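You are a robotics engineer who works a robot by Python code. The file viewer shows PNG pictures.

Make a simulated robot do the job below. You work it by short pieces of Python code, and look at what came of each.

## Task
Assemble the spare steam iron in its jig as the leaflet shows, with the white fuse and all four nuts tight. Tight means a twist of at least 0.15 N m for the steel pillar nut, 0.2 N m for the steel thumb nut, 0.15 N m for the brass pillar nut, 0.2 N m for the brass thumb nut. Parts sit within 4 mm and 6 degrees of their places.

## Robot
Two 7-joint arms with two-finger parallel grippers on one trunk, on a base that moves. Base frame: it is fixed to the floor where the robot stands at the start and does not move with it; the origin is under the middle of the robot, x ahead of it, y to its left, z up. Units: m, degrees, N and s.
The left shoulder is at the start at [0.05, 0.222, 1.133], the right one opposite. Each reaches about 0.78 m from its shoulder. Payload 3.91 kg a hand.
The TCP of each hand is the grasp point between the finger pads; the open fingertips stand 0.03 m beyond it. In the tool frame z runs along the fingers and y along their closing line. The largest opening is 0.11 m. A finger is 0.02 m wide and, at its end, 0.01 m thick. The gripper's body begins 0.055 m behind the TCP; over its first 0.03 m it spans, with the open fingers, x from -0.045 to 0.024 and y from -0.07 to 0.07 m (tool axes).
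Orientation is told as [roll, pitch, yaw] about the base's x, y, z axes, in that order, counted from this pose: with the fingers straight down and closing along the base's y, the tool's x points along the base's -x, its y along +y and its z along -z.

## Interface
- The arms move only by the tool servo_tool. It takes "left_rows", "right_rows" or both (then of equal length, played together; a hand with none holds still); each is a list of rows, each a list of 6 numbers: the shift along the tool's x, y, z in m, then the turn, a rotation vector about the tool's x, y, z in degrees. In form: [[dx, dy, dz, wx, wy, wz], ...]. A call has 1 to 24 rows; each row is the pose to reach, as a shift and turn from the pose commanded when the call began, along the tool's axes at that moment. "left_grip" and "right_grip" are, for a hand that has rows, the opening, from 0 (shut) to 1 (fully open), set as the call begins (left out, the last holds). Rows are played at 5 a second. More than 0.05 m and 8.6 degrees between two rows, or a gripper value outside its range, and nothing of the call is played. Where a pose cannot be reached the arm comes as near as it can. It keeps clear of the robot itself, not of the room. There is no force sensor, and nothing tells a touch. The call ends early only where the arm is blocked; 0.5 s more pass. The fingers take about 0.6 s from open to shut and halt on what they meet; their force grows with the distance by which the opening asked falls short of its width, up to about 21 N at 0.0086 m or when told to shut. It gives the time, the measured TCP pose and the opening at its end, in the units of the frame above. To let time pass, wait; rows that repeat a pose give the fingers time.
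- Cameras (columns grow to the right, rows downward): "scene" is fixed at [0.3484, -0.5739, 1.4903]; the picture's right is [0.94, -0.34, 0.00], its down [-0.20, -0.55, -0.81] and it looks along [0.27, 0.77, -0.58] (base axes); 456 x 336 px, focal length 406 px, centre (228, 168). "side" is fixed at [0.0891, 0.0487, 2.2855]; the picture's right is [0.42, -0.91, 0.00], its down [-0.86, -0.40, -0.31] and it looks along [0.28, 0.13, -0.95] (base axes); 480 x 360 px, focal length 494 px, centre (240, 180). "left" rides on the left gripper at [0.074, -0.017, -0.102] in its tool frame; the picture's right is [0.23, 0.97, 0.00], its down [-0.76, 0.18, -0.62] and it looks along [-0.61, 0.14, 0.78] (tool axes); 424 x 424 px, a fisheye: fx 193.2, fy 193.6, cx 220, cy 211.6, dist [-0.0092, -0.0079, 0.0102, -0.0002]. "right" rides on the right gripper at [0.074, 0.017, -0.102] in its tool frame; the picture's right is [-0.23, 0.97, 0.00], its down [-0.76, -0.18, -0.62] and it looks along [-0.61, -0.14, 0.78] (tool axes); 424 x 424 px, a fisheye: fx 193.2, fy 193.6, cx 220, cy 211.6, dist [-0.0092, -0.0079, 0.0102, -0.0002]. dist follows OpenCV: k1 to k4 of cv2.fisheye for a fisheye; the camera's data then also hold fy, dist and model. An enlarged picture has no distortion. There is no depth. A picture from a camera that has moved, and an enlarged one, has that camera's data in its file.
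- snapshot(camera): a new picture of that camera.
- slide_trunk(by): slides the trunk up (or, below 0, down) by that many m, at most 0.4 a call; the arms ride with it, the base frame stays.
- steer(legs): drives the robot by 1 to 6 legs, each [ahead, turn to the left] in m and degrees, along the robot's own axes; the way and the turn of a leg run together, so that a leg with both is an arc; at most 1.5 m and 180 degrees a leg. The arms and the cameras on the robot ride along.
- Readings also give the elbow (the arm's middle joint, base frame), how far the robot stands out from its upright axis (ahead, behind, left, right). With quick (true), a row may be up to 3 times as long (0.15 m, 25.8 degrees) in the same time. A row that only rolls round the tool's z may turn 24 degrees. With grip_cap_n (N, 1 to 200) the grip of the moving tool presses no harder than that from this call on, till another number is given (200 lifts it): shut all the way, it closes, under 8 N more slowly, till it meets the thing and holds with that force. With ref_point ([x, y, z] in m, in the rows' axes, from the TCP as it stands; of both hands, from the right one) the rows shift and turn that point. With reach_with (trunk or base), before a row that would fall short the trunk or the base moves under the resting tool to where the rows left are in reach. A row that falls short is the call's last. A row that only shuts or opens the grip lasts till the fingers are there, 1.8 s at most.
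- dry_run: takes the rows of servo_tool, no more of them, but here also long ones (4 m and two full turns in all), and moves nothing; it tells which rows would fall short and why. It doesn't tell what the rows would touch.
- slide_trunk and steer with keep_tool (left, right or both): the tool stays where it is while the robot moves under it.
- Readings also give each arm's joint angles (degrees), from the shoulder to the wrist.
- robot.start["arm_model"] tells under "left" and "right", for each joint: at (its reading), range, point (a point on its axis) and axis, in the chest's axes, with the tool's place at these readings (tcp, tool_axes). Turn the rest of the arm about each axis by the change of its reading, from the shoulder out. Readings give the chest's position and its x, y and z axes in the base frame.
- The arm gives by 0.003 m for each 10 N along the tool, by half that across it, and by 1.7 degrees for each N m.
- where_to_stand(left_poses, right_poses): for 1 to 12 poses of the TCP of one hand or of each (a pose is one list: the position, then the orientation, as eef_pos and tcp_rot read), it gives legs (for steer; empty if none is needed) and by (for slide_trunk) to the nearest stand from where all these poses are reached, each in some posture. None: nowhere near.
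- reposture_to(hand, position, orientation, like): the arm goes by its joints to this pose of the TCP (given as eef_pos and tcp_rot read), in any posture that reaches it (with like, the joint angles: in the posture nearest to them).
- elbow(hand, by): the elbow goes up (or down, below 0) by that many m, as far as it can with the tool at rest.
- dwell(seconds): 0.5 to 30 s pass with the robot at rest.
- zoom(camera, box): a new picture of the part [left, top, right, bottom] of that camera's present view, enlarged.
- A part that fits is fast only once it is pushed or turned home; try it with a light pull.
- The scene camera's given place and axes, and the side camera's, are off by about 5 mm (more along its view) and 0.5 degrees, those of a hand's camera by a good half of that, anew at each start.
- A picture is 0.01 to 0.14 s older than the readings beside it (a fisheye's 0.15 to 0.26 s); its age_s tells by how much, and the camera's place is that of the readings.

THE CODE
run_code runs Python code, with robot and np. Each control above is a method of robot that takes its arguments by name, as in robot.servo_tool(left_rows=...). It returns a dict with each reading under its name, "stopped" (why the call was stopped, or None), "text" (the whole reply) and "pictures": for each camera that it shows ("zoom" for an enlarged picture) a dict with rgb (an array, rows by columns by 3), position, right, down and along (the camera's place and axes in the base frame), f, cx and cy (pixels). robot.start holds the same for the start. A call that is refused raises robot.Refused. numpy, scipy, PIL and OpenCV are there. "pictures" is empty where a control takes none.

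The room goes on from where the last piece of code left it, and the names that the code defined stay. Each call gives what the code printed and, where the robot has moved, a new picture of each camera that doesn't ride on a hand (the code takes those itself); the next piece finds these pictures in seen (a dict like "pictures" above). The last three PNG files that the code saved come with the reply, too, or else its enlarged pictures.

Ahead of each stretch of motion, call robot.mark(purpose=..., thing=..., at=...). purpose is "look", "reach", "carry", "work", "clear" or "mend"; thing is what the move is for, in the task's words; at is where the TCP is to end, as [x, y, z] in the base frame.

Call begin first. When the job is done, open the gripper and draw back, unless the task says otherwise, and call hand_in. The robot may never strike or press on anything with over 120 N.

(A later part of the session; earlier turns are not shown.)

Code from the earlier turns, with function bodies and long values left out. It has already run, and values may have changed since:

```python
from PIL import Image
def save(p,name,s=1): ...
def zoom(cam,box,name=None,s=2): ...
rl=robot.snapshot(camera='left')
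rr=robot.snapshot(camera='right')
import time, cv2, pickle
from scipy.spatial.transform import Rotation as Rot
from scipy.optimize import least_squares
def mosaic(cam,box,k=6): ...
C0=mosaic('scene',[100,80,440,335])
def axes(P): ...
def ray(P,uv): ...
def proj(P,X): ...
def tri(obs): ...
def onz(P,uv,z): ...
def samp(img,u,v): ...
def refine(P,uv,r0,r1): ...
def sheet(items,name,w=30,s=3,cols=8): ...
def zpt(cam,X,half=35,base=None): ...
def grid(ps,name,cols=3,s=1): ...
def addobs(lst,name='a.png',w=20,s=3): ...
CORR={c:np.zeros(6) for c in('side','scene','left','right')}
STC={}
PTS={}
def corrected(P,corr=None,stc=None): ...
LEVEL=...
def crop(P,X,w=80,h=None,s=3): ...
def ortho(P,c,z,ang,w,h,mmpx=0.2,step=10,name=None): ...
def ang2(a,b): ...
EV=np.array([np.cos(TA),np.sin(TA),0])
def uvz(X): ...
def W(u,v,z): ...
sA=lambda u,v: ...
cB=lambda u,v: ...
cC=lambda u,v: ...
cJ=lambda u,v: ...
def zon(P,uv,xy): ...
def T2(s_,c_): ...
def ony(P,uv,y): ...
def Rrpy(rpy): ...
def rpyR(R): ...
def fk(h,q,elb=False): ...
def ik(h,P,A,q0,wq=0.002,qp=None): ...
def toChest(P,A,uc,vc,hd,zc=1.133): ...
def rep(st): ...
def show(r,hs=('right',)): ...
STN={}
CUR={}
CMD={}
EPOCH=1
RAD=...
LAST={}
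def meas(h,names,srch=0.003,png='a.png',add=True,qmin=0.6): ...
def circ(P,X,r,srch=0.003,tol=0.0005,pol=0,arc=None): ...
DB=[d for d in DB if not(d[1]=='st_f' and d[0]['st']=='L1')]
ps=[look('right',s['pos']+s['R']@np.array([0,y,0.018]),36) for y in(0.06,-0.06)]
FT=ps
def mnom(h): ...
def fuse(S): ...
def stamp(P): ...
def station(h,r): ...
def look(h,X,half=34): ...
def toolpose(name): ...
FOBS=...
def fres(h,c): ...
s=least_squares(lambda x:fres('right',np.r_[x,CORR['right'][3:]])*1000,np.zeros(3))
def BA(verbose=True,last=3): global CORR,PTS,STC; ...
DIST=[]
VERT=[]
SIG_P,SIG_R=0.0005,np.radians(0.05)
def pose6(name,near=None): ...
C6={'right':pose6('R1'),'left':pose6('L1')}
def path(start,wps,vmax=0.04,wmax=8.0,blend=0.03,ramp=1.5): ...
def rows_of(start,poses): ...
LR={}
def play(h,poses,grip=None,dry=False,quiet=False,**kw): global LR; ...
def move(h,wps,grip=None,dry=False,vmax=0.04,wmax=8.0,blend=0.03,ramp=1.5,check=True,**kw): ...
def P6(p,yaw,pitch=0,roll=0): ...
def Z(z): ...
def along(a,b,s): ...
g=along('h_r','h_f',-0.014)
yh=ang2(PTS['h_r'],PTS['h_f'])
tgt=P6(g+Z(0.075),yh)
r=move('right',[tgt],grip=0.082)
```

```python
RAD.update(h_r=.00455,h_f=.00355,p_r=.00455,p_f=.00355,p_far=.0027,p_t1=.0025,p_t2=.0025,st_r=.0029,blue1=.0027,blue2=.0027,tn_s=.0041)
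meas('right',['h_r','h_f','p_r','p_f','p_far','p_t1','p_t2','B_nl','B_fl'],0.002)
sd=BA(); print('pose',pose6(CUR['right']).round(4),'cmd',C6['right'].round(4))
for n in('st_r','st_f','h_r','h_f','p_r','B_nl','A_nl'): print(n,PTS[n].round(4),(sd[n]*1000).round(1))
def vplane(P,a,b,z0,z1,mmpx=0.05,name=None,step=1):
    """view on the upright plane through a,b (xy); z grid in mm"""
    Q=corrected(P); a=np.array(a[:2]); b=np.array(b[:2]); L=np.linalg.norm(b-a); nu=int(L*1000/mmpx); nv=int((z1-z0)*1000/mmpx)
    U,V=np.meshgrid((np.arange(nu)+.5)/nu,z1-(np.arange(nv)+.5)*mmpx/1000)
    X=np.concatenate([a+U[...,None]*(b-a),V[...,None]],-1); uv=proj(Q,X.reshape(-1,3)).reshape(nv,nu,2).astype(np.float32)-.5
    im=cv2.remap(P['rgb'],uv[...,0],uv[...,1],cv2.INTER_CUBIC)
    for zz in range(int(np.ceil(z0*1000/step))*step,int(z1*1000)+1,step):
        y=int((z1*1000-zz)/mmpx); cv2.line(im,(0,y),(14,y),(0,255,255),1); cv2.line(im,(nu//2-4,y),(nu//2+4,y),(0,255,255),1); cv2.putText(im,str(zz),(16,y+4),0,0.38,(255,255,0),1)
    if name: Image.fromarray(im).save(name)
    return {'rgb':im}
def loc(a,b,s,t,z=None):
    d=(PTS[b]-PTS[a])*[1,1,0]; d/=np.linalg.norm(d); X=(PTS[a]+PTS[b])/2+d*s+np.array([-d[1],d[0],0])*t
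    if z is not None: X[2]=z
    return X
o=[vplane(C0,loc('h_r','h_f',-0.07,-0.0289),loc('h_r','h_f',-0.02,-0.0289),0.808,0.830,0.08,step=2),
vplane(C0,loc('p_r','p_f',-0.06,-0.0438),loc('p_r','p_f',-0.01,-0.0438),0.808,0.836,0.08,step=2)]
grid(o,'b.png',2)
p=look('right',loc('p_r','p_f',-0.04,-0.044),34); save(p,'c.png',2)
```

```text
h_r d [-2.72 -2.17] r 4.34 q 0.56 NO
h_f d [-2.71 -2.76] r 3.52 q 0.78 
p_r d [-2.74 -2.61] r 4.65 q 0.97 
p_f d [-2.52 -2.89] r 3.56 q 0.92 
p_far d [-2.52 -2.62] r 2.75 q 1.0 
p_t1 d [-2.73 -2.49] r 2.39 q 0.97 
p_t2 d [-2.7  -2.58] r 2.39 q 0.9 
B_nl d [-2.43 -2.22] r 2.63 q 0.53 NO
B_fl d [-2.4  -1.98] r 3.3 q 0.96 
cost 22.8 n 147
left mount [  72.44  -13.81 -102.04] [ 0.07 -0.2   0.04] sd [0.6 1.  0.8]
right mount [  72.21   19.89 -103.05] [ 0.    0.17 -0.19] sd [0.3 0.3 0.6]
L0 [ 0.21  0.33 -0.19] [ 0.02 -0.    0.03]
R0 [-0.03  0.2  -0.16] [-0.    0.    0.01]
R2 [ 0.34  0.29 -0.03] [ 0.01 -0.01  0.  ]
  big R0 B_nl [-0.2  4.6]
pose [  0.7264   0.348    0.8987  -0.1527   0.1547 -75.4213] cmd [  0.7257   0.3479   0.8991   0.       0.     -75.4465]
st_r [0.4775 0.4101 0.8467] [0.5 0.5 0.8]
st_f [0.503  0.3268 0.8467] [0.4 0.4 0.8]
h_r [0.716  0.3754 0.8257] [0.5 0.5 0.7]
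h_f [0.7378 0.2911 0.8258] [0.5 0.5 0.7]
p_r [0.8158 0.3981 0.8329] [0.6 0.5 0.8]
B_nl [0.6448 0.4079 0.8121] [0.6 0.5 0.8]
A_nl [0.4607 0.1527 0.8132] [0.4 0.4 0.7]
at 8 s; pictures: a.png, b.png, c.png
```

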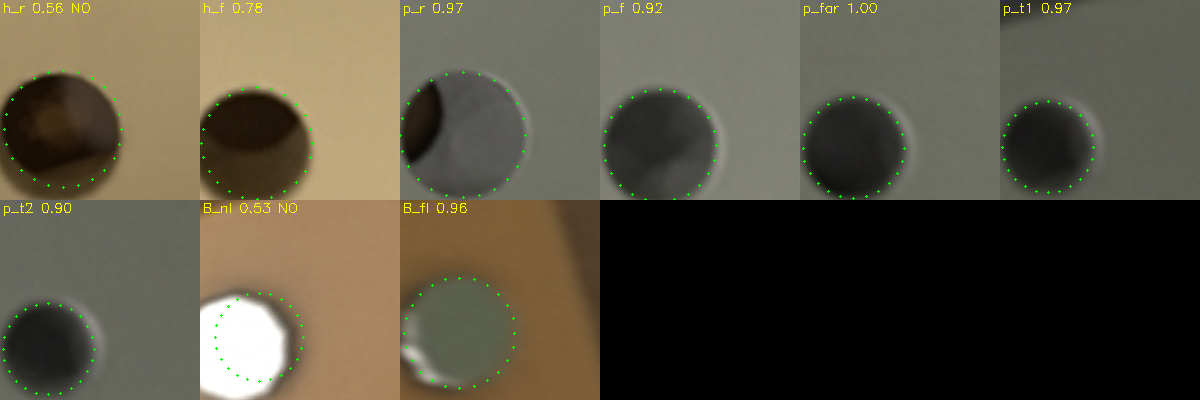

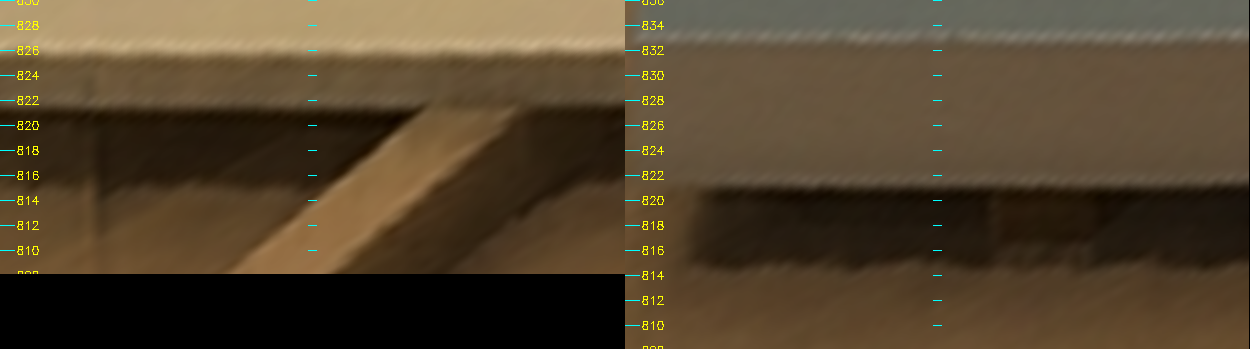

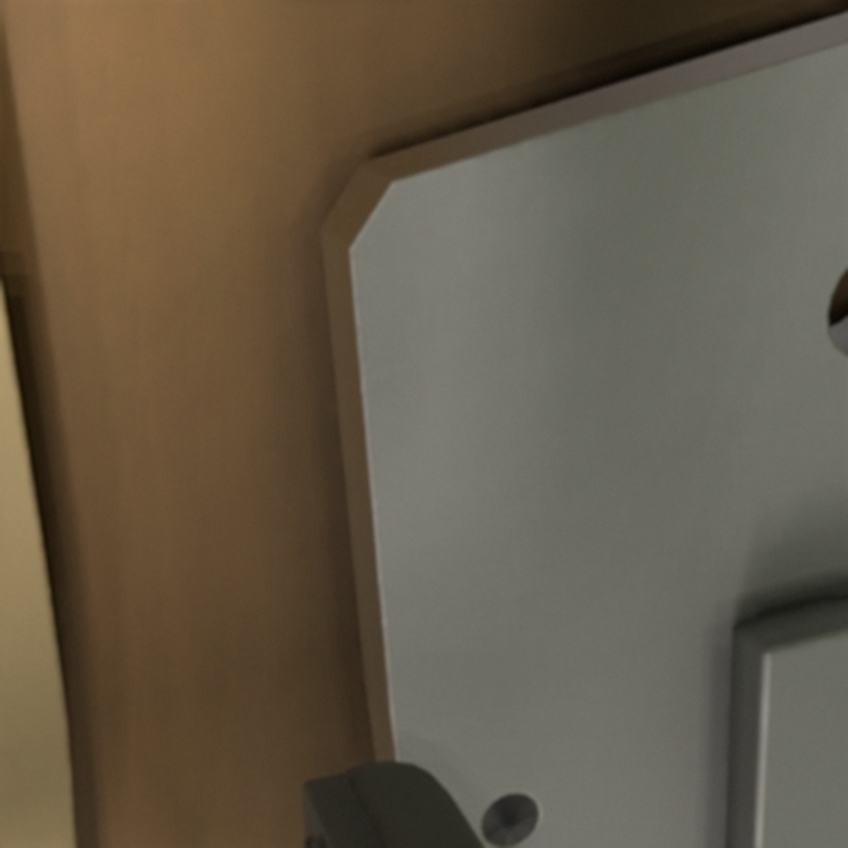

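```python
DB=[d for d in DB if d[0]['st']!='R2' and not(d[1] in('B_nl','B_fl') and d[0]['st']=='R0')]
meas('right',['h_r','h_f','p_r','p_f','p_far','p_t1','p_t2','B_fl'],0.001,png='b.png')
sd=BA()
def sync(h):
    v=pose6(CUR[h],C6[h][5]); print('sync',np.round((v-C6[h])[:3]*1000,2),np.round((v-C6[h])[3:],2)); C6[h]=v
sync('right')
g=loc('h_r','h_f',-0.014,0,PTS['h_r'][2]-0.0055+0.03); yh=ang2(PTS['h_r'],PTS['h_f']); print(g,yh)
G=P6(g,yh)
robot.mark(purpose='reach',thing='heating element',at=list(map(float,g)))
r=move('right',[G],grip=0.072,vmax=0.02)
def grip(h,w,n=1,**kw): return play(h,[C6[h]]*n,grip=w,**kw)
r=grip('right',0); station('right',r)
save(STN[CUR['right']]['B'],'a.png',2)
```

```text
h_r d [-0.38 -0.37] r 4.72 q 1.0 
h_f d [-0.32 -0.43] r 3.71 q 0.94 
p_r d [-0.   -0.09] r 4.65 q 0.99 
p_f d [-0.03 -0.17] r 3.6 q 1.0 
p_far d [-0.01 -0.04] r 2.76 q 1.0 
p_t1 d [-0.05 -0.07] r 2.39 q 1.0 
p_t2 d [-0.14  0.01] r 2.35 q 0.92 
B_fl d [ 0.02 -0.  ] r 3.31 q 0.97 
cost 18.1 n 146
left mount [  72.77  -13.88 -102.01] [ 0.03 -0.21  0.04] sd [0.6 1.  0.8]
right mount [  72.25   19.95 -103.09] [ 0.    0.17 -0.19] sd [0.3 0.3 0.6]
L0 [ 0.23  0.31 -0.22] [ 0.02 -0.    0.03]
R0 [-0.02  0.29 -0.07] [-0.01  0.    0.02]
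R2 [ 0.39  0.29 -0.15] [ 0.01 -0.01  0.  ]
sync [ 0.71  0.07 -0.57] [-0.15  0.15  0.02]
[0.72312136 0.34664836 0.85056446] -75.46526908148834
t 9.0 stopped None base [0.1977, 0.1682, 42.7] chest [0.1963, 0.1662, 1.1294]
  right [0.7223, 0.3458, 0.8506] [0.2, -0.1, -75.4] gap 0.072 q [79.1, 40.8, -90.1, 82.6, -97.5, 81.8, -19.4]
t 9.9 stopped None base [0.1977, 0.1682, 42.7] chest [0.1963, 0.1662, 1.1294]
  right [0.7223, 0.3459, 0.8504] [0.4, 0.0, -75.6] gap 0.0569 q [79.1, 40.8, -90.1, 82.7, -97.7, 81.7, -19.3]
at 10 s; pictures: scene, side, b.png, a.png
```

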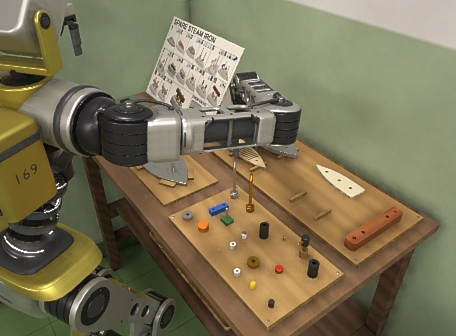

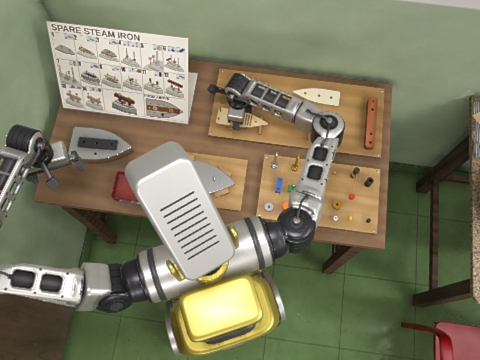

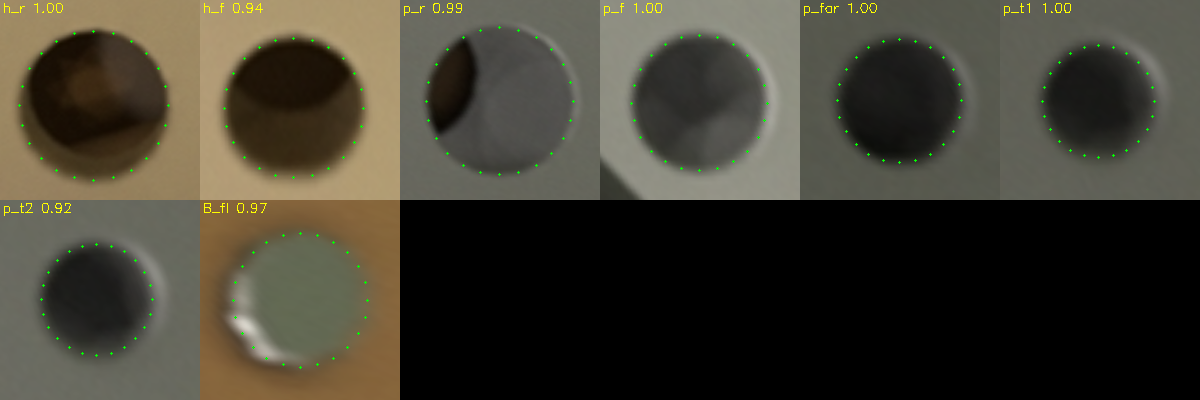

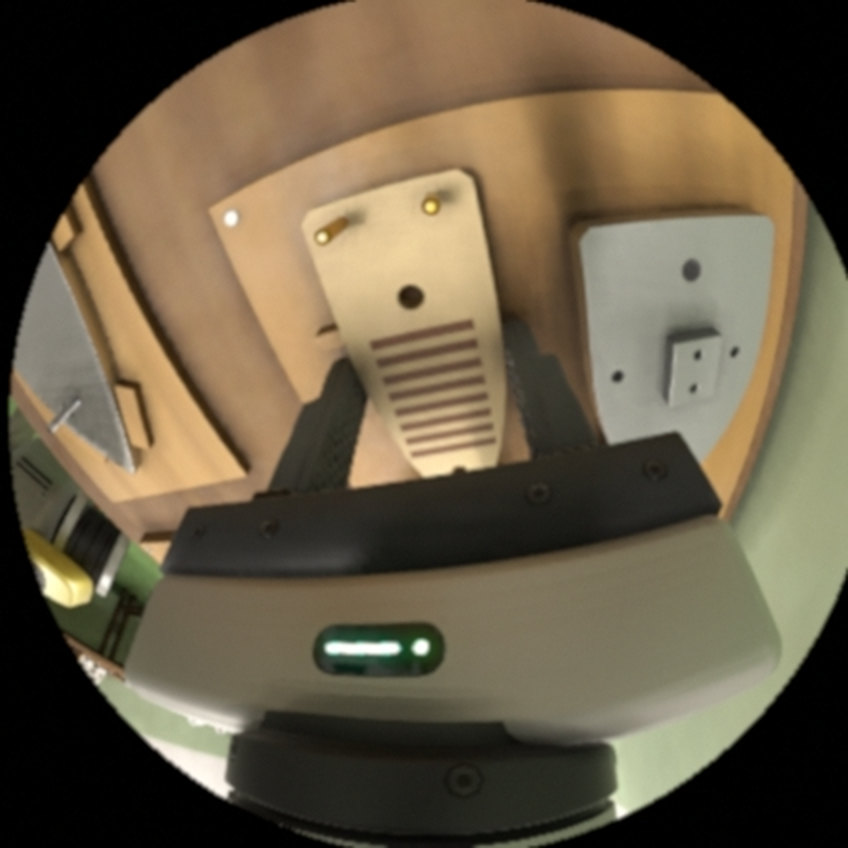

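```python
RAD.update(h_r=.0047,h_f=.0037,p_r=.0047,p_f=.0037,p_t1=.0024,p_t2=.0024,p_near=.0027)
def BAq(): return BA(False)
meas('right',['p_r','p_far','p_near','p_t1','p_t2'],0.0015,png='b.png'); BAq()
print(pose6(CUR['right']).round(4),C6['right'].round(4),STC[CUR['right']][:3]*1000)
def tiles(ts,name): grid([{'rgb':t} for t in ts],name,min(6,len(ts)))
def ch(h,X,r,srch=0.0015,half=34,**kw):
    P=look(h,X,half); Xc,rr,q,t=circ(P,X,r,srch,**kw); print('  circ',Xc.round(5),'d',np.round((Xc-X)[:2]*1000,2),'r',round(rr*1000,2),'q',round(q,2)); TL.append(t); return Xc
TL=[]
a=ch('right',PTS['h_r'],.0047); b=ch('right',PTS['h_f'],.0037,arc=(50,165))
print(np.linalg.norm(a-b),ang2(a,b))
def totool(h,X): p,R=toolpose(CUR[h]); return R.T@(np.array(X)-p)
def toworld(h,x): p,R=toolpose(CUR[h]); return p+R@np.array(x)
HT={'r':totool('right',a),'f':totool('right',b)}; print(HT)
tiles(TL,'a.png')
ps=[look('right',loc('h_r','h_f',-0.076,0,0.835),50),look('right',loc('h_r','h_f',-0.014,0.028),34),look('right',loc('h_r','h_f',-0.014,-0.028),34)]
grid(ps,'c.png'); PINV=ps[0]
```

```text
p_r d [-0.96 -0.01] r 4.62 q 1.0 
p_far d [-1.02 -0.04] r 2.73 q 1.0 
p_near d [-0.91 -0.03] r 2.85 q 1.0 
p_t1 d [-1.11  0.1 ] r 2.34 q 1.0 
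p_t2 d [-1.19  0.19] r 2.32 q 0.86 
[ 7.22000e-01  3.46400e-01  8.50500e-01  3.94800e-01 -7.40000e-02
 -7.54389e+01] [  0.7231   0.3466   0.8506   0.       0.     -75.4653] [0.37397033 0.04861916 0.22767393]
  circ [0.71464 0.37512 0.82605] d [-0.8  -0.07] r 4.71 q 0.96
  circ [0.73645 0.29096 0.82604] d [-0.82 -0.07] r 3.7 q 1.0
0.08693730995493217 -75.47266979154632
{'r': array([ 2.96247241e-02, -3.26357405e-05,  2.44344467e-02]), 'f': array([-5.73124853e-02, -8.46618745e-05,  2.45560430e-02])}
at 10 s; pictures: b.png, a.png, c.png
```

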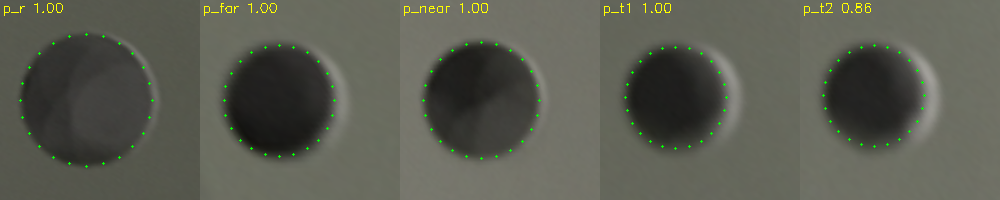

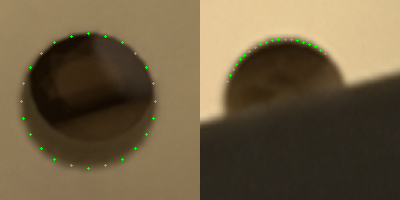

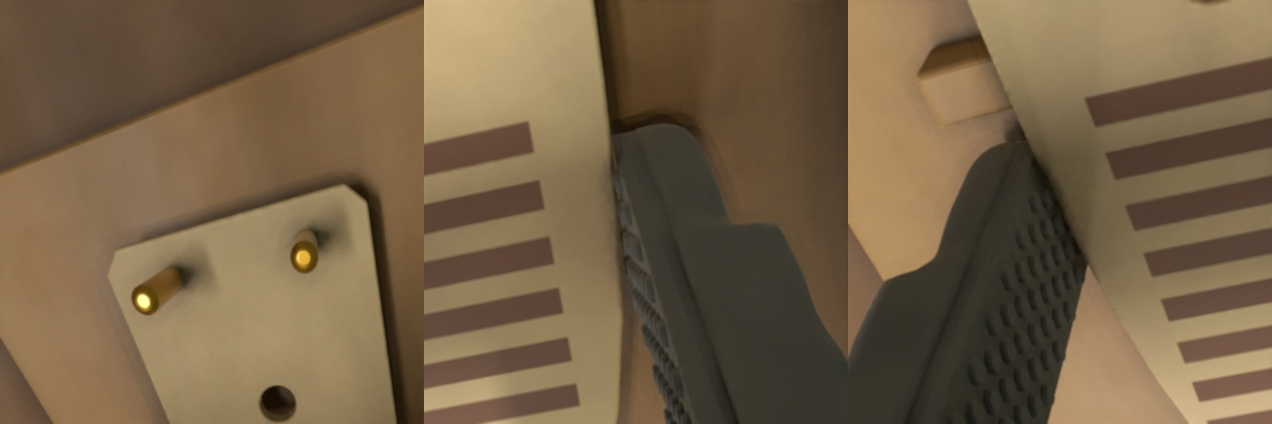

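```python
def place_pose(xa,xb,A,B,ztop):
    """level tool pose that puts tool points xa,xb over world points A,B with xa at height ztop"""
    d=np.array(xb)-np.array(xa); yaw=ang2(A,B)-np.degrees(np.arctan2(d[1],-d[0])); R=Rrpy([0,0,yaw])
    m=(np.array(A)+np.array(B))/2; m[2]=ztop
    return P6(m-R@((np.array(xa)+np.array(xb))/2),yaw)
sync('right')
ZS=PTS['st_r'][2]
H=place_pose(HT['r'],HT['f'],PTS['st_r'],PTS['st_f'],ZS+0.005+0.016); print(H)
pre=H.copy(); pre[:3]+=EV*0.05
up=C6['right'].copy(); up[2]+=0.05; up[3:5]=0
robot.mark(purpose='carry',thing='heating element',at=list(map(float,place_pose(HT['r'],HT['f'],PTS['st_r'],PTS['st_f'],ZS-0.024)[:3])))
r=move('right',[up,pre],vmax=0.03); station('right',r)
meas('right',['st_r','st_f'],0.002,png='b.png')
save(STN[CUR['right']]['B'],'a.png',2)
```

```text
sync [-1.17 -0.21 -0.05] [ 0.39 -0.07  0.03]
[  0.48599129   0.38156566   0.89237748   0.           0.
 -72.94849162]
t 12.3 stopped None base [0.1977, 0.1682, 42.7] chest [0.1963, 0.1662, 1.1294]
  right [0.5333, 0.3959, 0.8937] [-0.2, 0.1, -72.8] gap 0.0569 q [81.6, 26.6, -88.8, 103.8, -97.7, 89.2, 12.8]
st_r d [1.99 1.95] r 2.79 q 0.43 NO
st_f d [-2.36 -1.71] r 1.98 q 0.85
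at 12 s; pictures: scene, side, b.png, a.png
```

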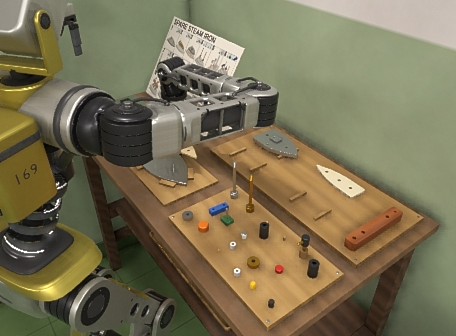

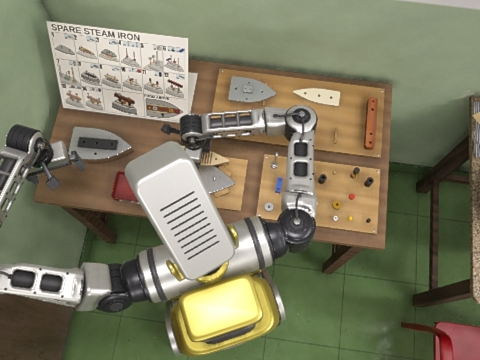

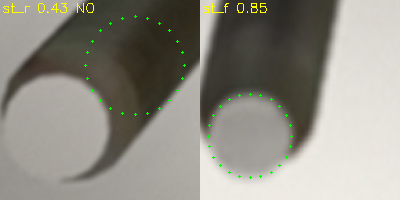

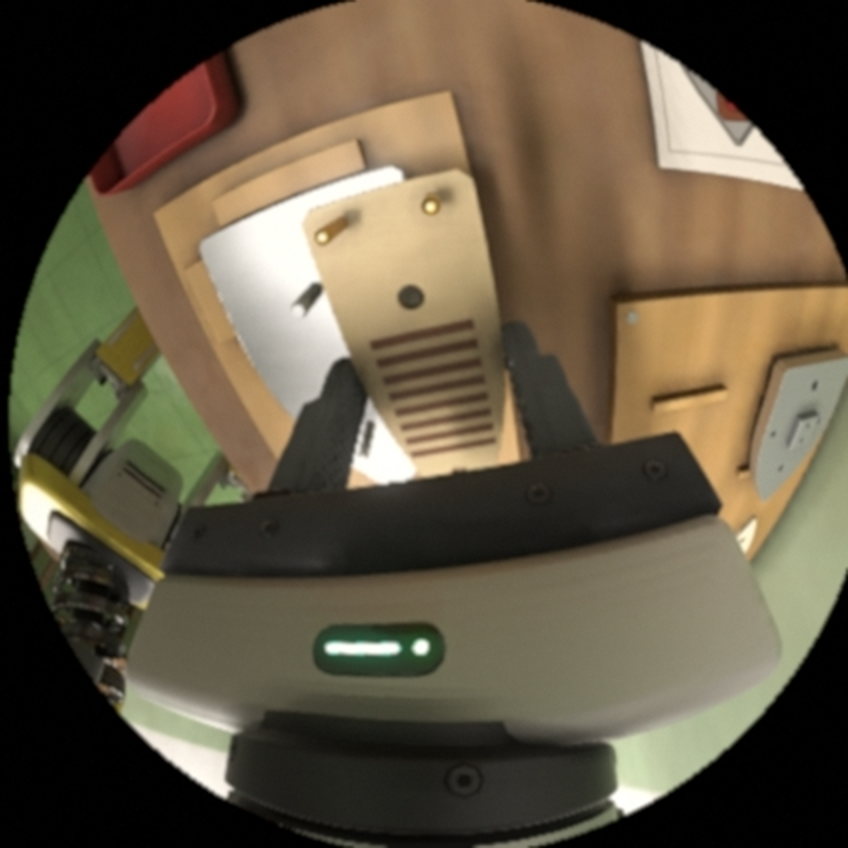

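```python
def meas(h,names,srch=0.003,png='b.png',add=True,qmin=0.6,off=(0,0),**kw):
    global DB
    ts=[]; out={}
    for k in names:
        X0=PTS[k]+np.r_[off,0]; P=look(h,X0); X,rr,q,t=circ(P,X0,RAD[k],srch,**kw); ok=q>=qmin and abs(rr-RAD[k])<0.0004 and np.abs(X-X0).max()<srch+0.0001
        uv=proj(corrected(P),X); out[k]=X; LAST[k]=(P,k,uv,0.6 if k[0] not in 'AB' else 1.5)
        if add: DB=[d for d in DB if not(d[1]==k and d[0]['st']==P['st'])]
        if ok and add: DB.append(LAST[k])
        cv2.putText(t,f'{k} {q:.2f}'+('' if ok else ' NO'),(2,12),0,0.45,(255,255,0),1); ts.append(t)
        print(k,'d',np.round((X-PTS[k])[:2]*1000,2),'r',round(rr*1000,2),'q',round(q,2),'' if ok else 'NO')
    if png: tiles(ts,png)
    return out
meas('right',['st_r','st_f'],0.001,off=(-.0023,-.0016),png='a.png')
meas('right',['B_nl','p_r','p_f','p_near','p_t1','p_t2'],0.005,add=False)
S=STN[CUR['right']]; print(S['pos'],S['rawcam'][0]-S['Rf']@mnom('right')[0],rpyR(S['Rf']),C6['right'])
```

```text
st_r d [-2.52 -1.52] r 2.99 q 1.0 
st_f d [-2.27 -1.82] r 1.99 q 0.82 
B_nl d [-1.87 -1.56] r 3.26 q 1.0 
p_r d [-1.34 -1.25] r 4.38 q 1.0 
p_f d [-1.49 -1.34] r 3.21 q 1.0 NO
p_near d [-1.5  -1.26] r 2.55 q 1.0 
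p_t1 d [-1.63 -1.26] r 2.02 q 1.0 
p_t2 d [-1.64 -1.3 ] r 1.94 q 1.0 NO
[0.5333 0.3959 0.8937] [0.53414429 0.39525006 0.89312004] [-1.86459443e-01  2.83759745e-02 -7.28959110e+01] [  0.53381927   0.39614252   0.89237748   0.           0.
 -72.94849162]
at 12 s; pictures: a.png, b.png
```

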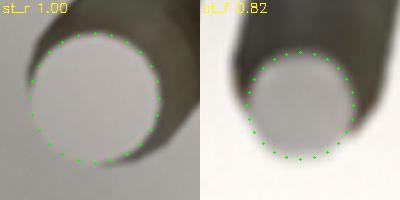

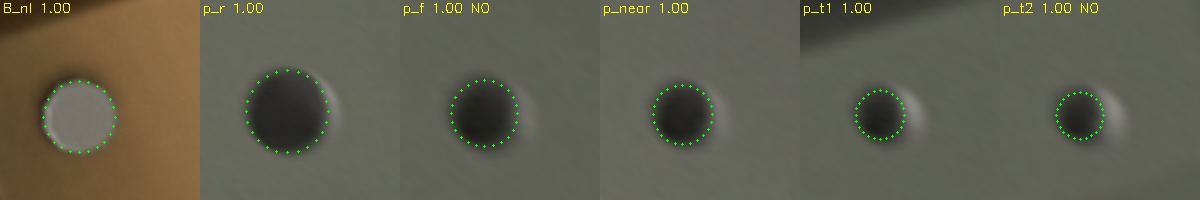

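```python
for k in('B_nl','p_r','p_f','p_near'): DB.append(LAST[k])
sd=BA(last=7)
for n in('st_r','st_f','p_r','B_nl','A_nl'): print(n,PTS[n].round(4),(sd[n]*1000).round(1))
print(np.linalg.norm(PTS['st_r']-PTS['st_f']),np.linalg.norm(PTS['p_r']-PTS['p_f']))
print(pose6(CUR['right']).round(4),C6['right'].round(4))
TL=[]
a=ch('right',toworld('right',HT['r']),.0047); b=ch('right',toworld('right',HT['f']),.0037,arc=(55,160))
tiles(TL,'a.png'); print(totool('right',a),totool('right',b),HT)
ps=[PINV,look('right',toworld('right',(0.062,0,0.0155)),50)]; grid(ps,'b.png',2); print([(p['f'],p['cx'],p['cy']) for p in ps])
```

```text
cost 26.4 n 157
left mount [  73.3   -14.07 -102.37] [ 0.06 -0.17  0.  ] sd [0.6 1.  0.7]
right mount [  72.51   20.05 -103.39] [-0.    0.2  -0.24] sd [0.3 0.3 0.5]
R1 [-0.98 -0.58  0.3 ] [-0.    0.03 -0.01]
L1 [-0.14 -0.33  0.21] [-0.02 -0.   -0.03]
L0 [ 0.35  0.23 -0.2 ] [ 0.01 -0.01  0.02]
R0 [-0.01  0.18 -0.04] [-0.01  0.    0.01]
R2 [-0.37  0.11 -0.18] [ 0.    0.01 -0.01]
R3 [-0.02 -0.15  0.21] [-0.01 -0.   -0.  ]
R4 [ 1.17  0.59 -0.28] [ 0.02 -0.03  0.03]
st_r [0.4765 0.4096 0.8477] [0.4 0.4 0.6]
st_f [0.5021 0.3266 0.8477] [0.3 0.3 0.6]
p_r [0.8148 0.3983 0.8334] [0.4 0.4 0.6]
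B_nl [0.6436 0.4075 0.8133] [0.5 0.4 0.7]
A_nl [0.4601 0.1526 0.814 ] [0.4 0.4 0.6]
0.08688617138584553 0.08696019984316827
[ 5.35000e-01  3.96200e-01  8.93100e-01 -1.48300e-01  3.42000e-02
 -7.28666e+01] [  0.5338   0.3961   0.8924   0.       0.     -72.9485]
  circ [0.52621 0.42471 0.86869] d [0.04 0.22] r 4.69 q 0.96
  circ [0.55182 0.34146 0.86852] d [0.08 0.06] r 3.71 q 1.0
[2.98233108e-02 6.81821470e-05 2.44343044e-02] [-5.72806971e-02  1.08002487e-05  2.45558149e-02] {'r': array([ 2.96247241e-02, -3.26357405e-05,  2.44344467e-02]), 'f': array([-5.73124853e-02, -8.46618745e-05,  2.45560430e-02])}
[(502.9, 316.8, 573.8), (503.7, 321.7, 572.0)]
at 12 s; pictures: a.png, b.png
```

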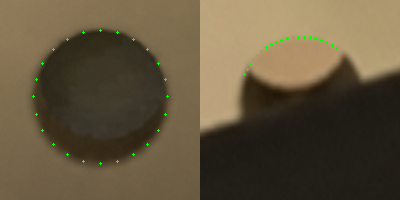

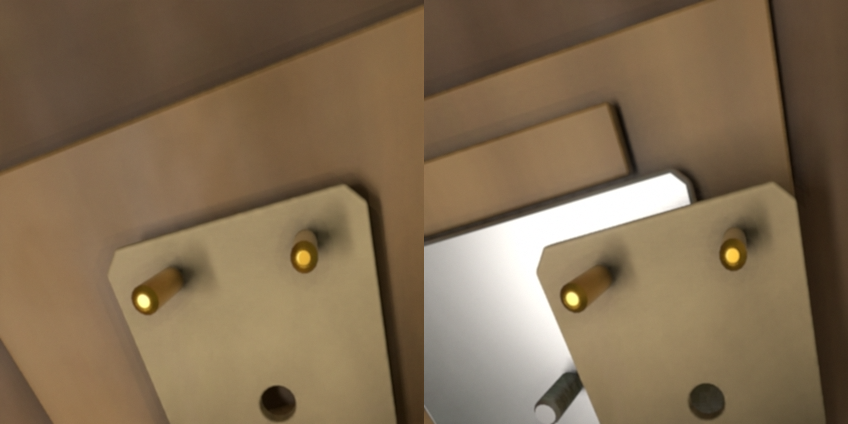

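```python
HT={'r':totool('right',a),'f':totool('right',b)}
sync('right'); ZS=PTS['st_r'][2]
H=place_pose(HT['r'],HT['f'],PTS['st_r'],PTS['st_f'],ZS+0.005+0.004); print(H)
mid=H.copy(); mid[2]+=0.008
r=move('right',[mid,H],vmax=0.02,blend=0.008); station('right',r)
meas('right',['st_r','B_nl','p_r','p_near'],0.002,add=False)
save(look('right',PTS['st_r'],34),'a.png',2)
```

```text
sync [1.18 0.06 0.73] [-0.15  0.03  0.08]
[  0.48519802   0.3811806    0.88122259   0.           0.
 -72.83425194]
t 13.6 stopped None base [0.1977, 0.1682, 42.7] chest [0.1964, 0.1663, 1.1294]
  right [0.4844, 0.3816, 0.8825] [-0.3, 0.1, -72.8] gap 0.0569 q [79.7, 24.0, -90.2, 111.1, -100.1, 89.2, 22.9]
st_r d [0.45 0.57] r 2.95 q 0.61 
B_nl d [-2.14  0.36] r 3.23 q 0.97 NO
p_r d [1.42 1.08] r 4.15 q 0.6 NO
p_near d [-0.84  2.18] r 2.68 q 0.71 NO
at 14 s; pictures: scene, side, b.png, a.png
```

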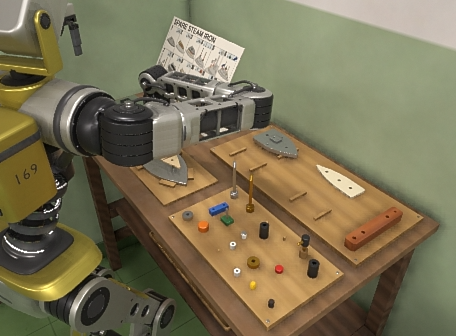

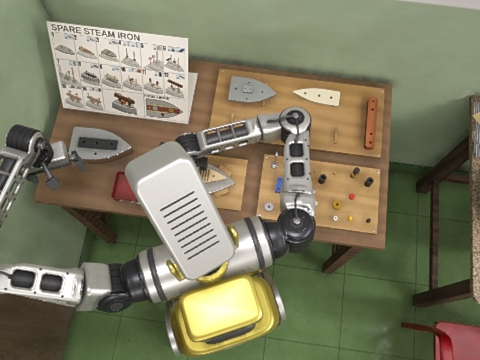

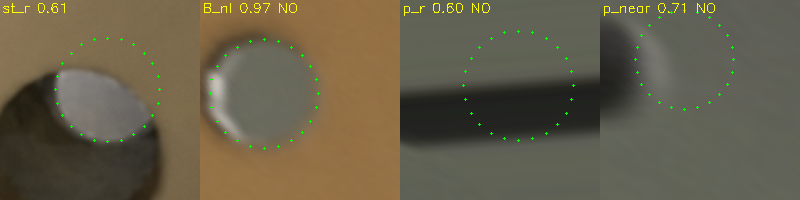

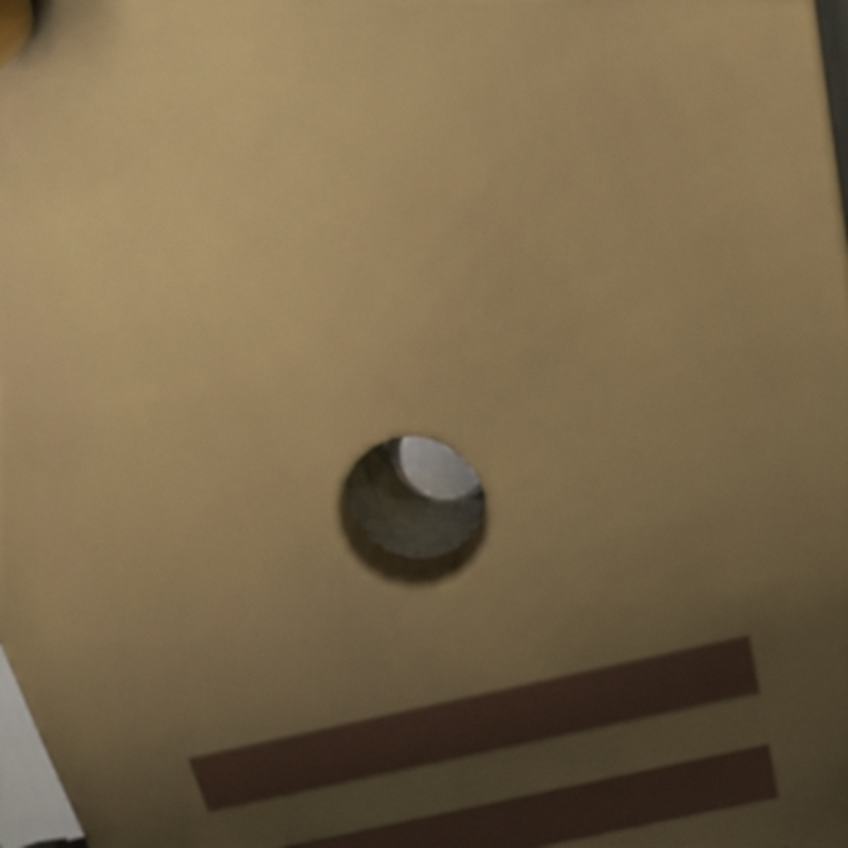

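```python
print(STN[CUR['right']]['B']['age_s'])
r=robot.dwell(seconds=0.5); show(r); station('right',r)
meas('right',['st_r'],0.002,add=False,png='a.png',arc=(170,330))
meas('right',['B_nl','p_r','p_near'],0.003,add=False);
```

```text
0.159
t 14.1 stopped None base [0.1977, 0.1682, 42.7] chest [0.1963, 0.1663, 1.1294]
  right [0.4846, 0.3817, 0.8827] [-0.2, 0.1, -72.8] gap 0.0569 q [79.8, 24.0, -90.2, 111.0, -100.1, 89.1, 22.8]
st_r d [ 0.21 -0.23] r 2.99 q 1.0 
B_nl d [ 0.42 -0.26] r 3.29 q 0.93 
p_r d [ 1.52 -2.05] r 4.6 q 0.58 NO
p_near d [ 0.58 -0.25] r 2.54 q 1.0
at 14 s; pictures: scene, side, a.png, b.png
```

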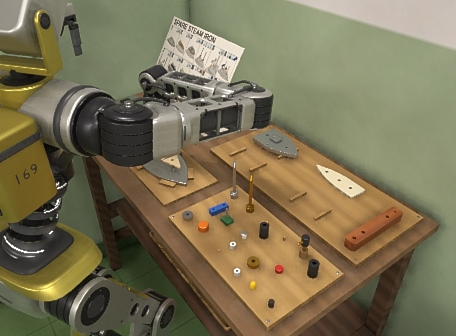

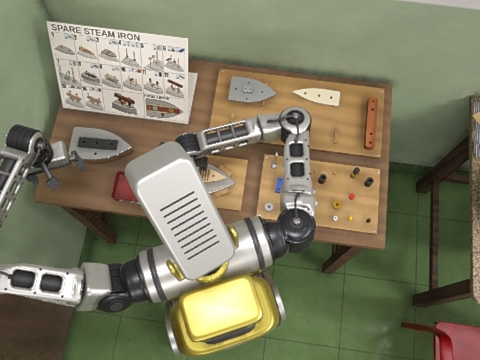

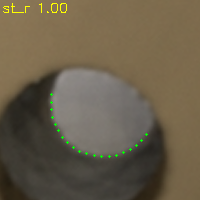

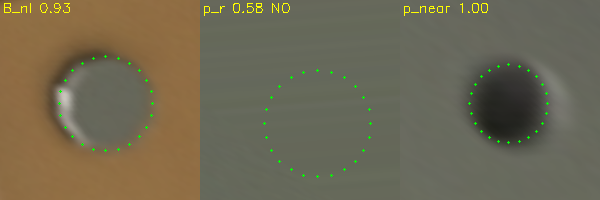

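```python
for k in('st_r','B_nl','p_near'): DB.append(LAST[k])
WST={'R2':4,'R4':4,'R1':1.6,'L1':1.6}
import re
def BA(verbose=True,last=3):
    global CORR,STC,PTS
    cnt={}
    for P,k,_,_ in DB: cnt.setdefault(k,set()).add(P['st'])
    names=sorted(n for n in cnt if len(cnt[n])>=2); ns=set(names)
    db=[d for d in DB if d[1] in ns]; used={P['st'] for P,_,_,_ in db}
    sts=[s for s in STN if s in used]; cams=list(CORR)
    x0=np.concatenate([CORR[c] for c in cams]+[STC.get(s,np.zeros(6)) for s in sts]+[PTS[n] if n in PTS else tri([(corrected(P),uv) for P,k,uv,_ in db if k==n])[0] for n in names])
    n0=24+6*len(sts)
    ci=np.array([cams.index(P['cam']) for P,_,_,_ in db]); si=np.array([sts.index(P['st']) if P['st'] in sts else len(sts) for P,_,_,_ in db]); pi=np.array([names.index(k) for _,k,_,_ in db])
    A0=np.array([axes(P).T for P,_,_,_ in db]); U,_,Vt=np.linalg.svd(A0); A0=U@Vt
    p0=np.array([P['position'] for P,_,_,_ in db]); ff=np.array([P['f'] for P,_,_,_ in db]); cc=np.array([[P['cx'],P['cy']] for P,_,_,_ in db]); uv=np.array([d[2] for d in db]); sg=np.array([d[3] for d in db])
    pri=np.concatenate([[.005,.005,.008]+[np.radians(.5)]*3]*2+[[.003]*3+[np.radians(.3)]*3]*2+[np.array([SIG_P]*3+[SIG_R]*3)*WST.get(s,1) for s in sts])
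    lev=[[names.index(n) for n in g if n in ns] for g in LEVEL]; lev=[g for g in lev if len(g)>1]
    dist=[(names.index(a),names.index(b),d) for a,b,d in DIST if a in ns and b in ns]
    vert=[(names.index(a),names.index(b)) for a,b in VERT if a in ns and b in ns]
    def res(x,raw=False):
        C=x[:24].reshape(4,6); S=np.vstack([x[24:n0].reshape(-1,6),np.zeros(6)]); X=x[n0:].reshape(-1,3)
        A=Rot.from_rotvec(S[:,3:]).as_matrix()[si]@A0@Rot.from_rotvec(C[:,3:]).as_matrix()[ci]
        pos=p0+np.einsum('nij,nj->ni',A0,C[ci,:3])+S[si,:3]
        c=np.einsum('nji,nj->ni',A,X[pi]-pos); e=ff[:,None]*c[:,:2]/c[:,2:]+cc-uv
        s2=np.hypot(sg,ff*0.00006/np.abs(c[:,2])); e=e/s2[:,None]
        if raw: return e
        n=np.linalg.norm(e,axis=1,keepdims=True); e=e/np.sqrt(np.sqrt(1+(n/2)**2))
        return np.concatenate([e.ravel(),x[:n0]/pri,fres('left',C[2])/0.0005,fres('right',C[3])/0.0005,[(np.linalg.norm(X[a]-X[b])-d)/0.0001 for a,b,d in dist]]+[(X[a,:2]-X[b,:2])/0.0003 for a,b in vert]+[(X[g,2]-X[g,2].mean())/0.0001 for g in lev])
    s=least_squares(res,x0,x_scale=0.001,max_nfev=12,ftol=1e-5); x=s.x
    CORR={c:x[6*i:6*i+6] for i,c in enumerate(cams)}; STC={t:x[24+6*i:30+6*i] for i,t in enumerate(sts)}; PTS.update({n:x[n0+3*i:n0+3*i+3] for i,n in enumerate(names)})
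    e=res(x,True); sd=np.sqrt(np.diag(np.linalg.inv(s.jac.T@s.jac)))
    if verbose:
        print('cost',round(s.cost,1),'n',len(db))
        for i,c in enumerate(cams):
            if c==sts[-1].replace('R','right').replace('L','left').rstrip('0123456789'): print(c,'mount',np.round((mnom(c)[0]+mnom(c)[1]@CORR[c][:3])*1000,2),np.round(np.degrees(CORR[c][3:]),2),'sd',np.round(sd[6*i:6*i+3]*1000,1))
        for t in sts[-last:]: print(t,np.round(STC[t][:3]*1000,2),np.round(np.degrees(STC[t][3:]),2))
        for d,ee in zip(db,e):
            if np.linalg.norm(ee)>3 and (d[0]['st'] in sts[-last:]): print('  big',d[0]['st'],d[1],ee.round(1))
    return {n:sd[n0+3*i:n0+3*i+3] for i,n in enumerate(names)}
sd=BA(last=8)
TL=[]
a=ch('right',toworld('right',HT['r']),.0047); b=ch('right',toworld('right',HT['f']),.0037,arc=(55,160)); tiles(TL,'a.png')
print('err',(a-PTS['st_r'])*1000,(b-PTS['st_f'])*1000)
print(pose6(CUR['right']).round(4),C6['right'].round(4), PTS['st_r'],PTS['A_nl'])
```

```text
cost 18.3 n 160
right mount [  72.23   19.89 -102.97] [-0.02  0.19 -0.24] sd [0.3 0.3 0.6]
R1 [-1.18 -1.    0.26] [ 0.01  0.05 -0.01]
L1 [-0.34 -0.59  0.36] [-0.04  0.   -0.05]
L0 [ 0.28  0.16 -0.15] [ 0.01 -0.01  0.02]
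R0 [-0.08  0.21 -0.1 ] [-0.01  0.01  0.02]
R2 [-0.12  0.34 -0.24] [-0.02  0.01 -0.04]
R3 [ 0.16 -0.05  0.24] [-0.   -0.01  0.  ]
R4 [ 1.58  0.77 -0.36] [ 0.01 -0.04  0.01]
R6 [ 0.12  0.29 -0.17] [ 0.01 -0.   -0.01]
  circ [0.47578 0.40998 0.85737] d [-0.07 -0.24] r 4.66 q 0.96
  circ [0.50148 0.32713 0.85725] d [-0.05  0.13] r 3.69 q 0.95
err [-0.95012593  0.65250741 10.16945   ] [-0.83964818  0.85234683 10.05796015]
[ 4.84700e-01  3.81700e-01  8.81800e-01 -2.09500e-01 -1.40000e-03
 -7.28122e+01] [  0.4852   0.3812   0.8812   0.       0.     -72.8343] [0.47672907 0.40932897 0.84720047] [0.46026624 0.15235577 0.81364443]
at 14 s; pictures: a.png
```

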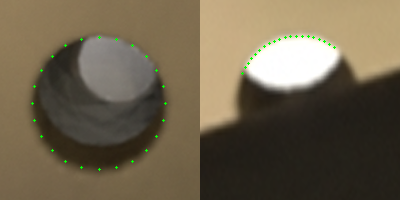

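```python
def rel(h,d,dyaw=0): v=C6[h].copy(); v[:3]+=d; v[5]+=dyaw; return v
def go(h,wps,grip=None,settle=1,vmax=0.04,wmax=8.0,blend=0.03,ramp=1.5,check=True,**kw):
    ps=path(C6[h],wps,vmax,wmax,blend,ramp)
    if check and len(ps)>3:
        idx=np.unique(np.linspace(0,len(ps)-1,min(24,len(ps))).round().astype(int))
        t=robot.dry_run(**{h+'_rows':rows_of(C6[h],ps[idx])})['text']
        if not t.startswith('every'): raise RuntimeError(t)
    ps=np.vstack([ps]+[ps[-1:]]*settle)
    r=play(h,ps,grip,**kw)
    if settle: station(h,r)
    return r
c=np.array([0.0009,-0.00075,0])
r=go('right',[rel('right',c+Z(-0.002)),rel('right',c+Z(-0.0325))],vmax=0.005,blend=0.001,ramp=2.5)
meas('right',['st_r','st_f','B_nl'],0.0015); BA(last=1)
TL=[]; print(pose6(CUR['right']).round(4),C6['right'].round(4))
save(STN[CUR['right']]['B'],'a.png',2)
```

```text
t 16.2 stopped None base [0.1977, 0.1682, 42.7] chest [0.1961, 0.1662, 1.1295]
  right [0.485, 0.3798, 0.8496] [-0.1, 0.1, -72.8] gap 0.0569 q [76.6, 24.0, -92.9, 109.7, -104.3, 86.2, 22.1]
st_r d [-0.71 -0.42] r 2.97 q 0.88 
st_f d [-0.76  1.35] r 2.0 q 0.38 NO
B_nl d [-1.55 -0.35] r 3.31 q 0.93 
cost 19.7 n 162
right mount [  72.29   19.89 -103.05] [-0.02  0.2  -0.26] sd [0.3 0.3 0.6]
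R7 [0.46 0.34 0.19] [ 0.01 -0.02  0.01]
[  0.4856   0.3801   0.8493  -0.1019   0.0935 -72.7743] [  0.4861   0.3804   0.8487   0.       0.     -72.8343]
at 16 s; pictures: scene, side, b.png, a.png
```

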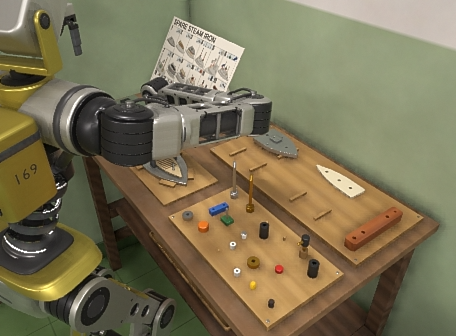

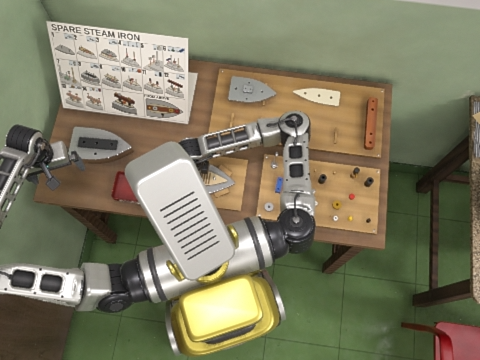

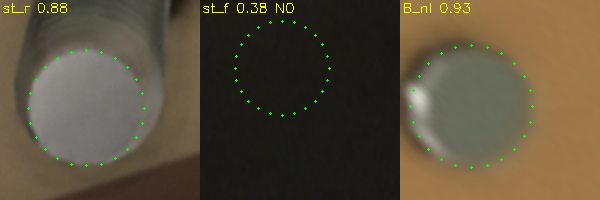

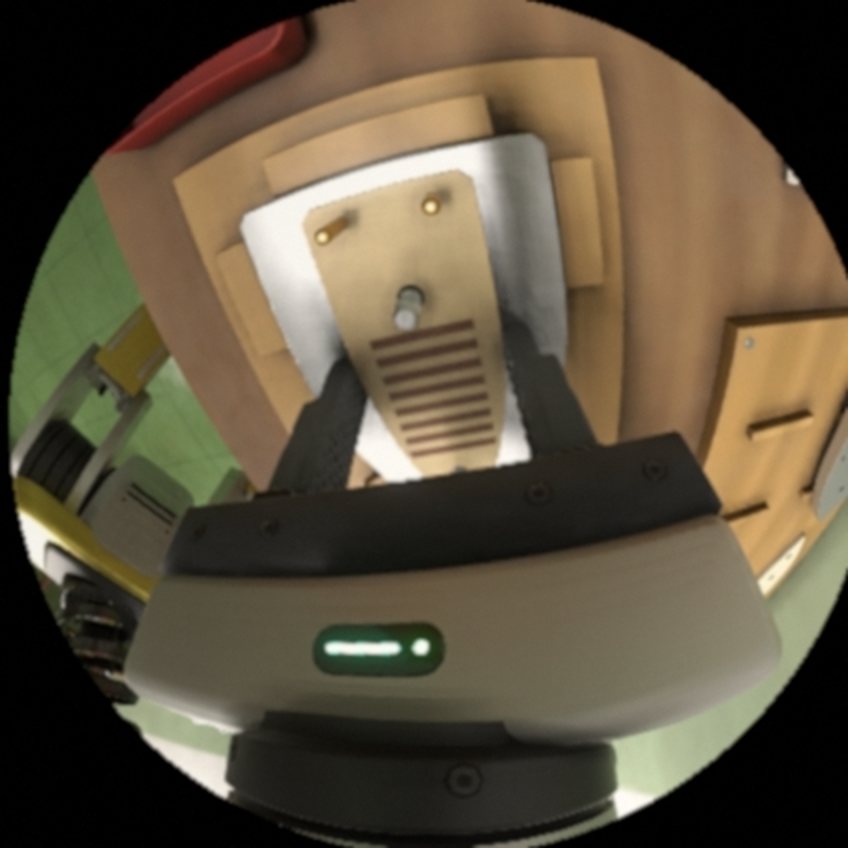

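```python
robot.mark(purpose='clear',thing='heating element',at=list(map(float,C6['right'][:3]+Z(0.05))))
r=play('right',[rel('right',Z(-0.001))]*2,grip=0.068); station('right',r)
meas('right',['st_r','B_nl'],0.0015); BAq()
ps=[look('right',loc('st_r','st_f',-0.076,t,0.845),25) for t in(-.015,.015)]+[look('right',loc('st_r','st_f',-0.04,0,0.83),34)]
grid(ps,'a.png'); print([(p['f']) for p in ps])
o=[ortho(p,loc('st_r','st_f',-0.076,t),0.8475,-73,24,24,0.05,2) for p,t in zip(ps,(-.015,.015))]; grid(o,'c.png',2)
```

```text
t 16.9 stopped None base [0.1977, 0.1682, 42.7] chest [0.196, 0.1661, 1.1294]
  right [0.4848, 0.3799, 0.8495] [-0.1, 0.0, -73.0] gap 0.068 q [76.6, 23.9, -93.0, 109.7, -104.4, 86.3, 22.2]
st_r d [-0.45 -0.36] r 2.98 q 0.88 
B_nl d [-1.36 -0.39] r 3.34 q 0.9 
[1061.5, 1100.3, 1056.2]
at 17 s; pictures: scene, side, b.png, a.png, c.png
```

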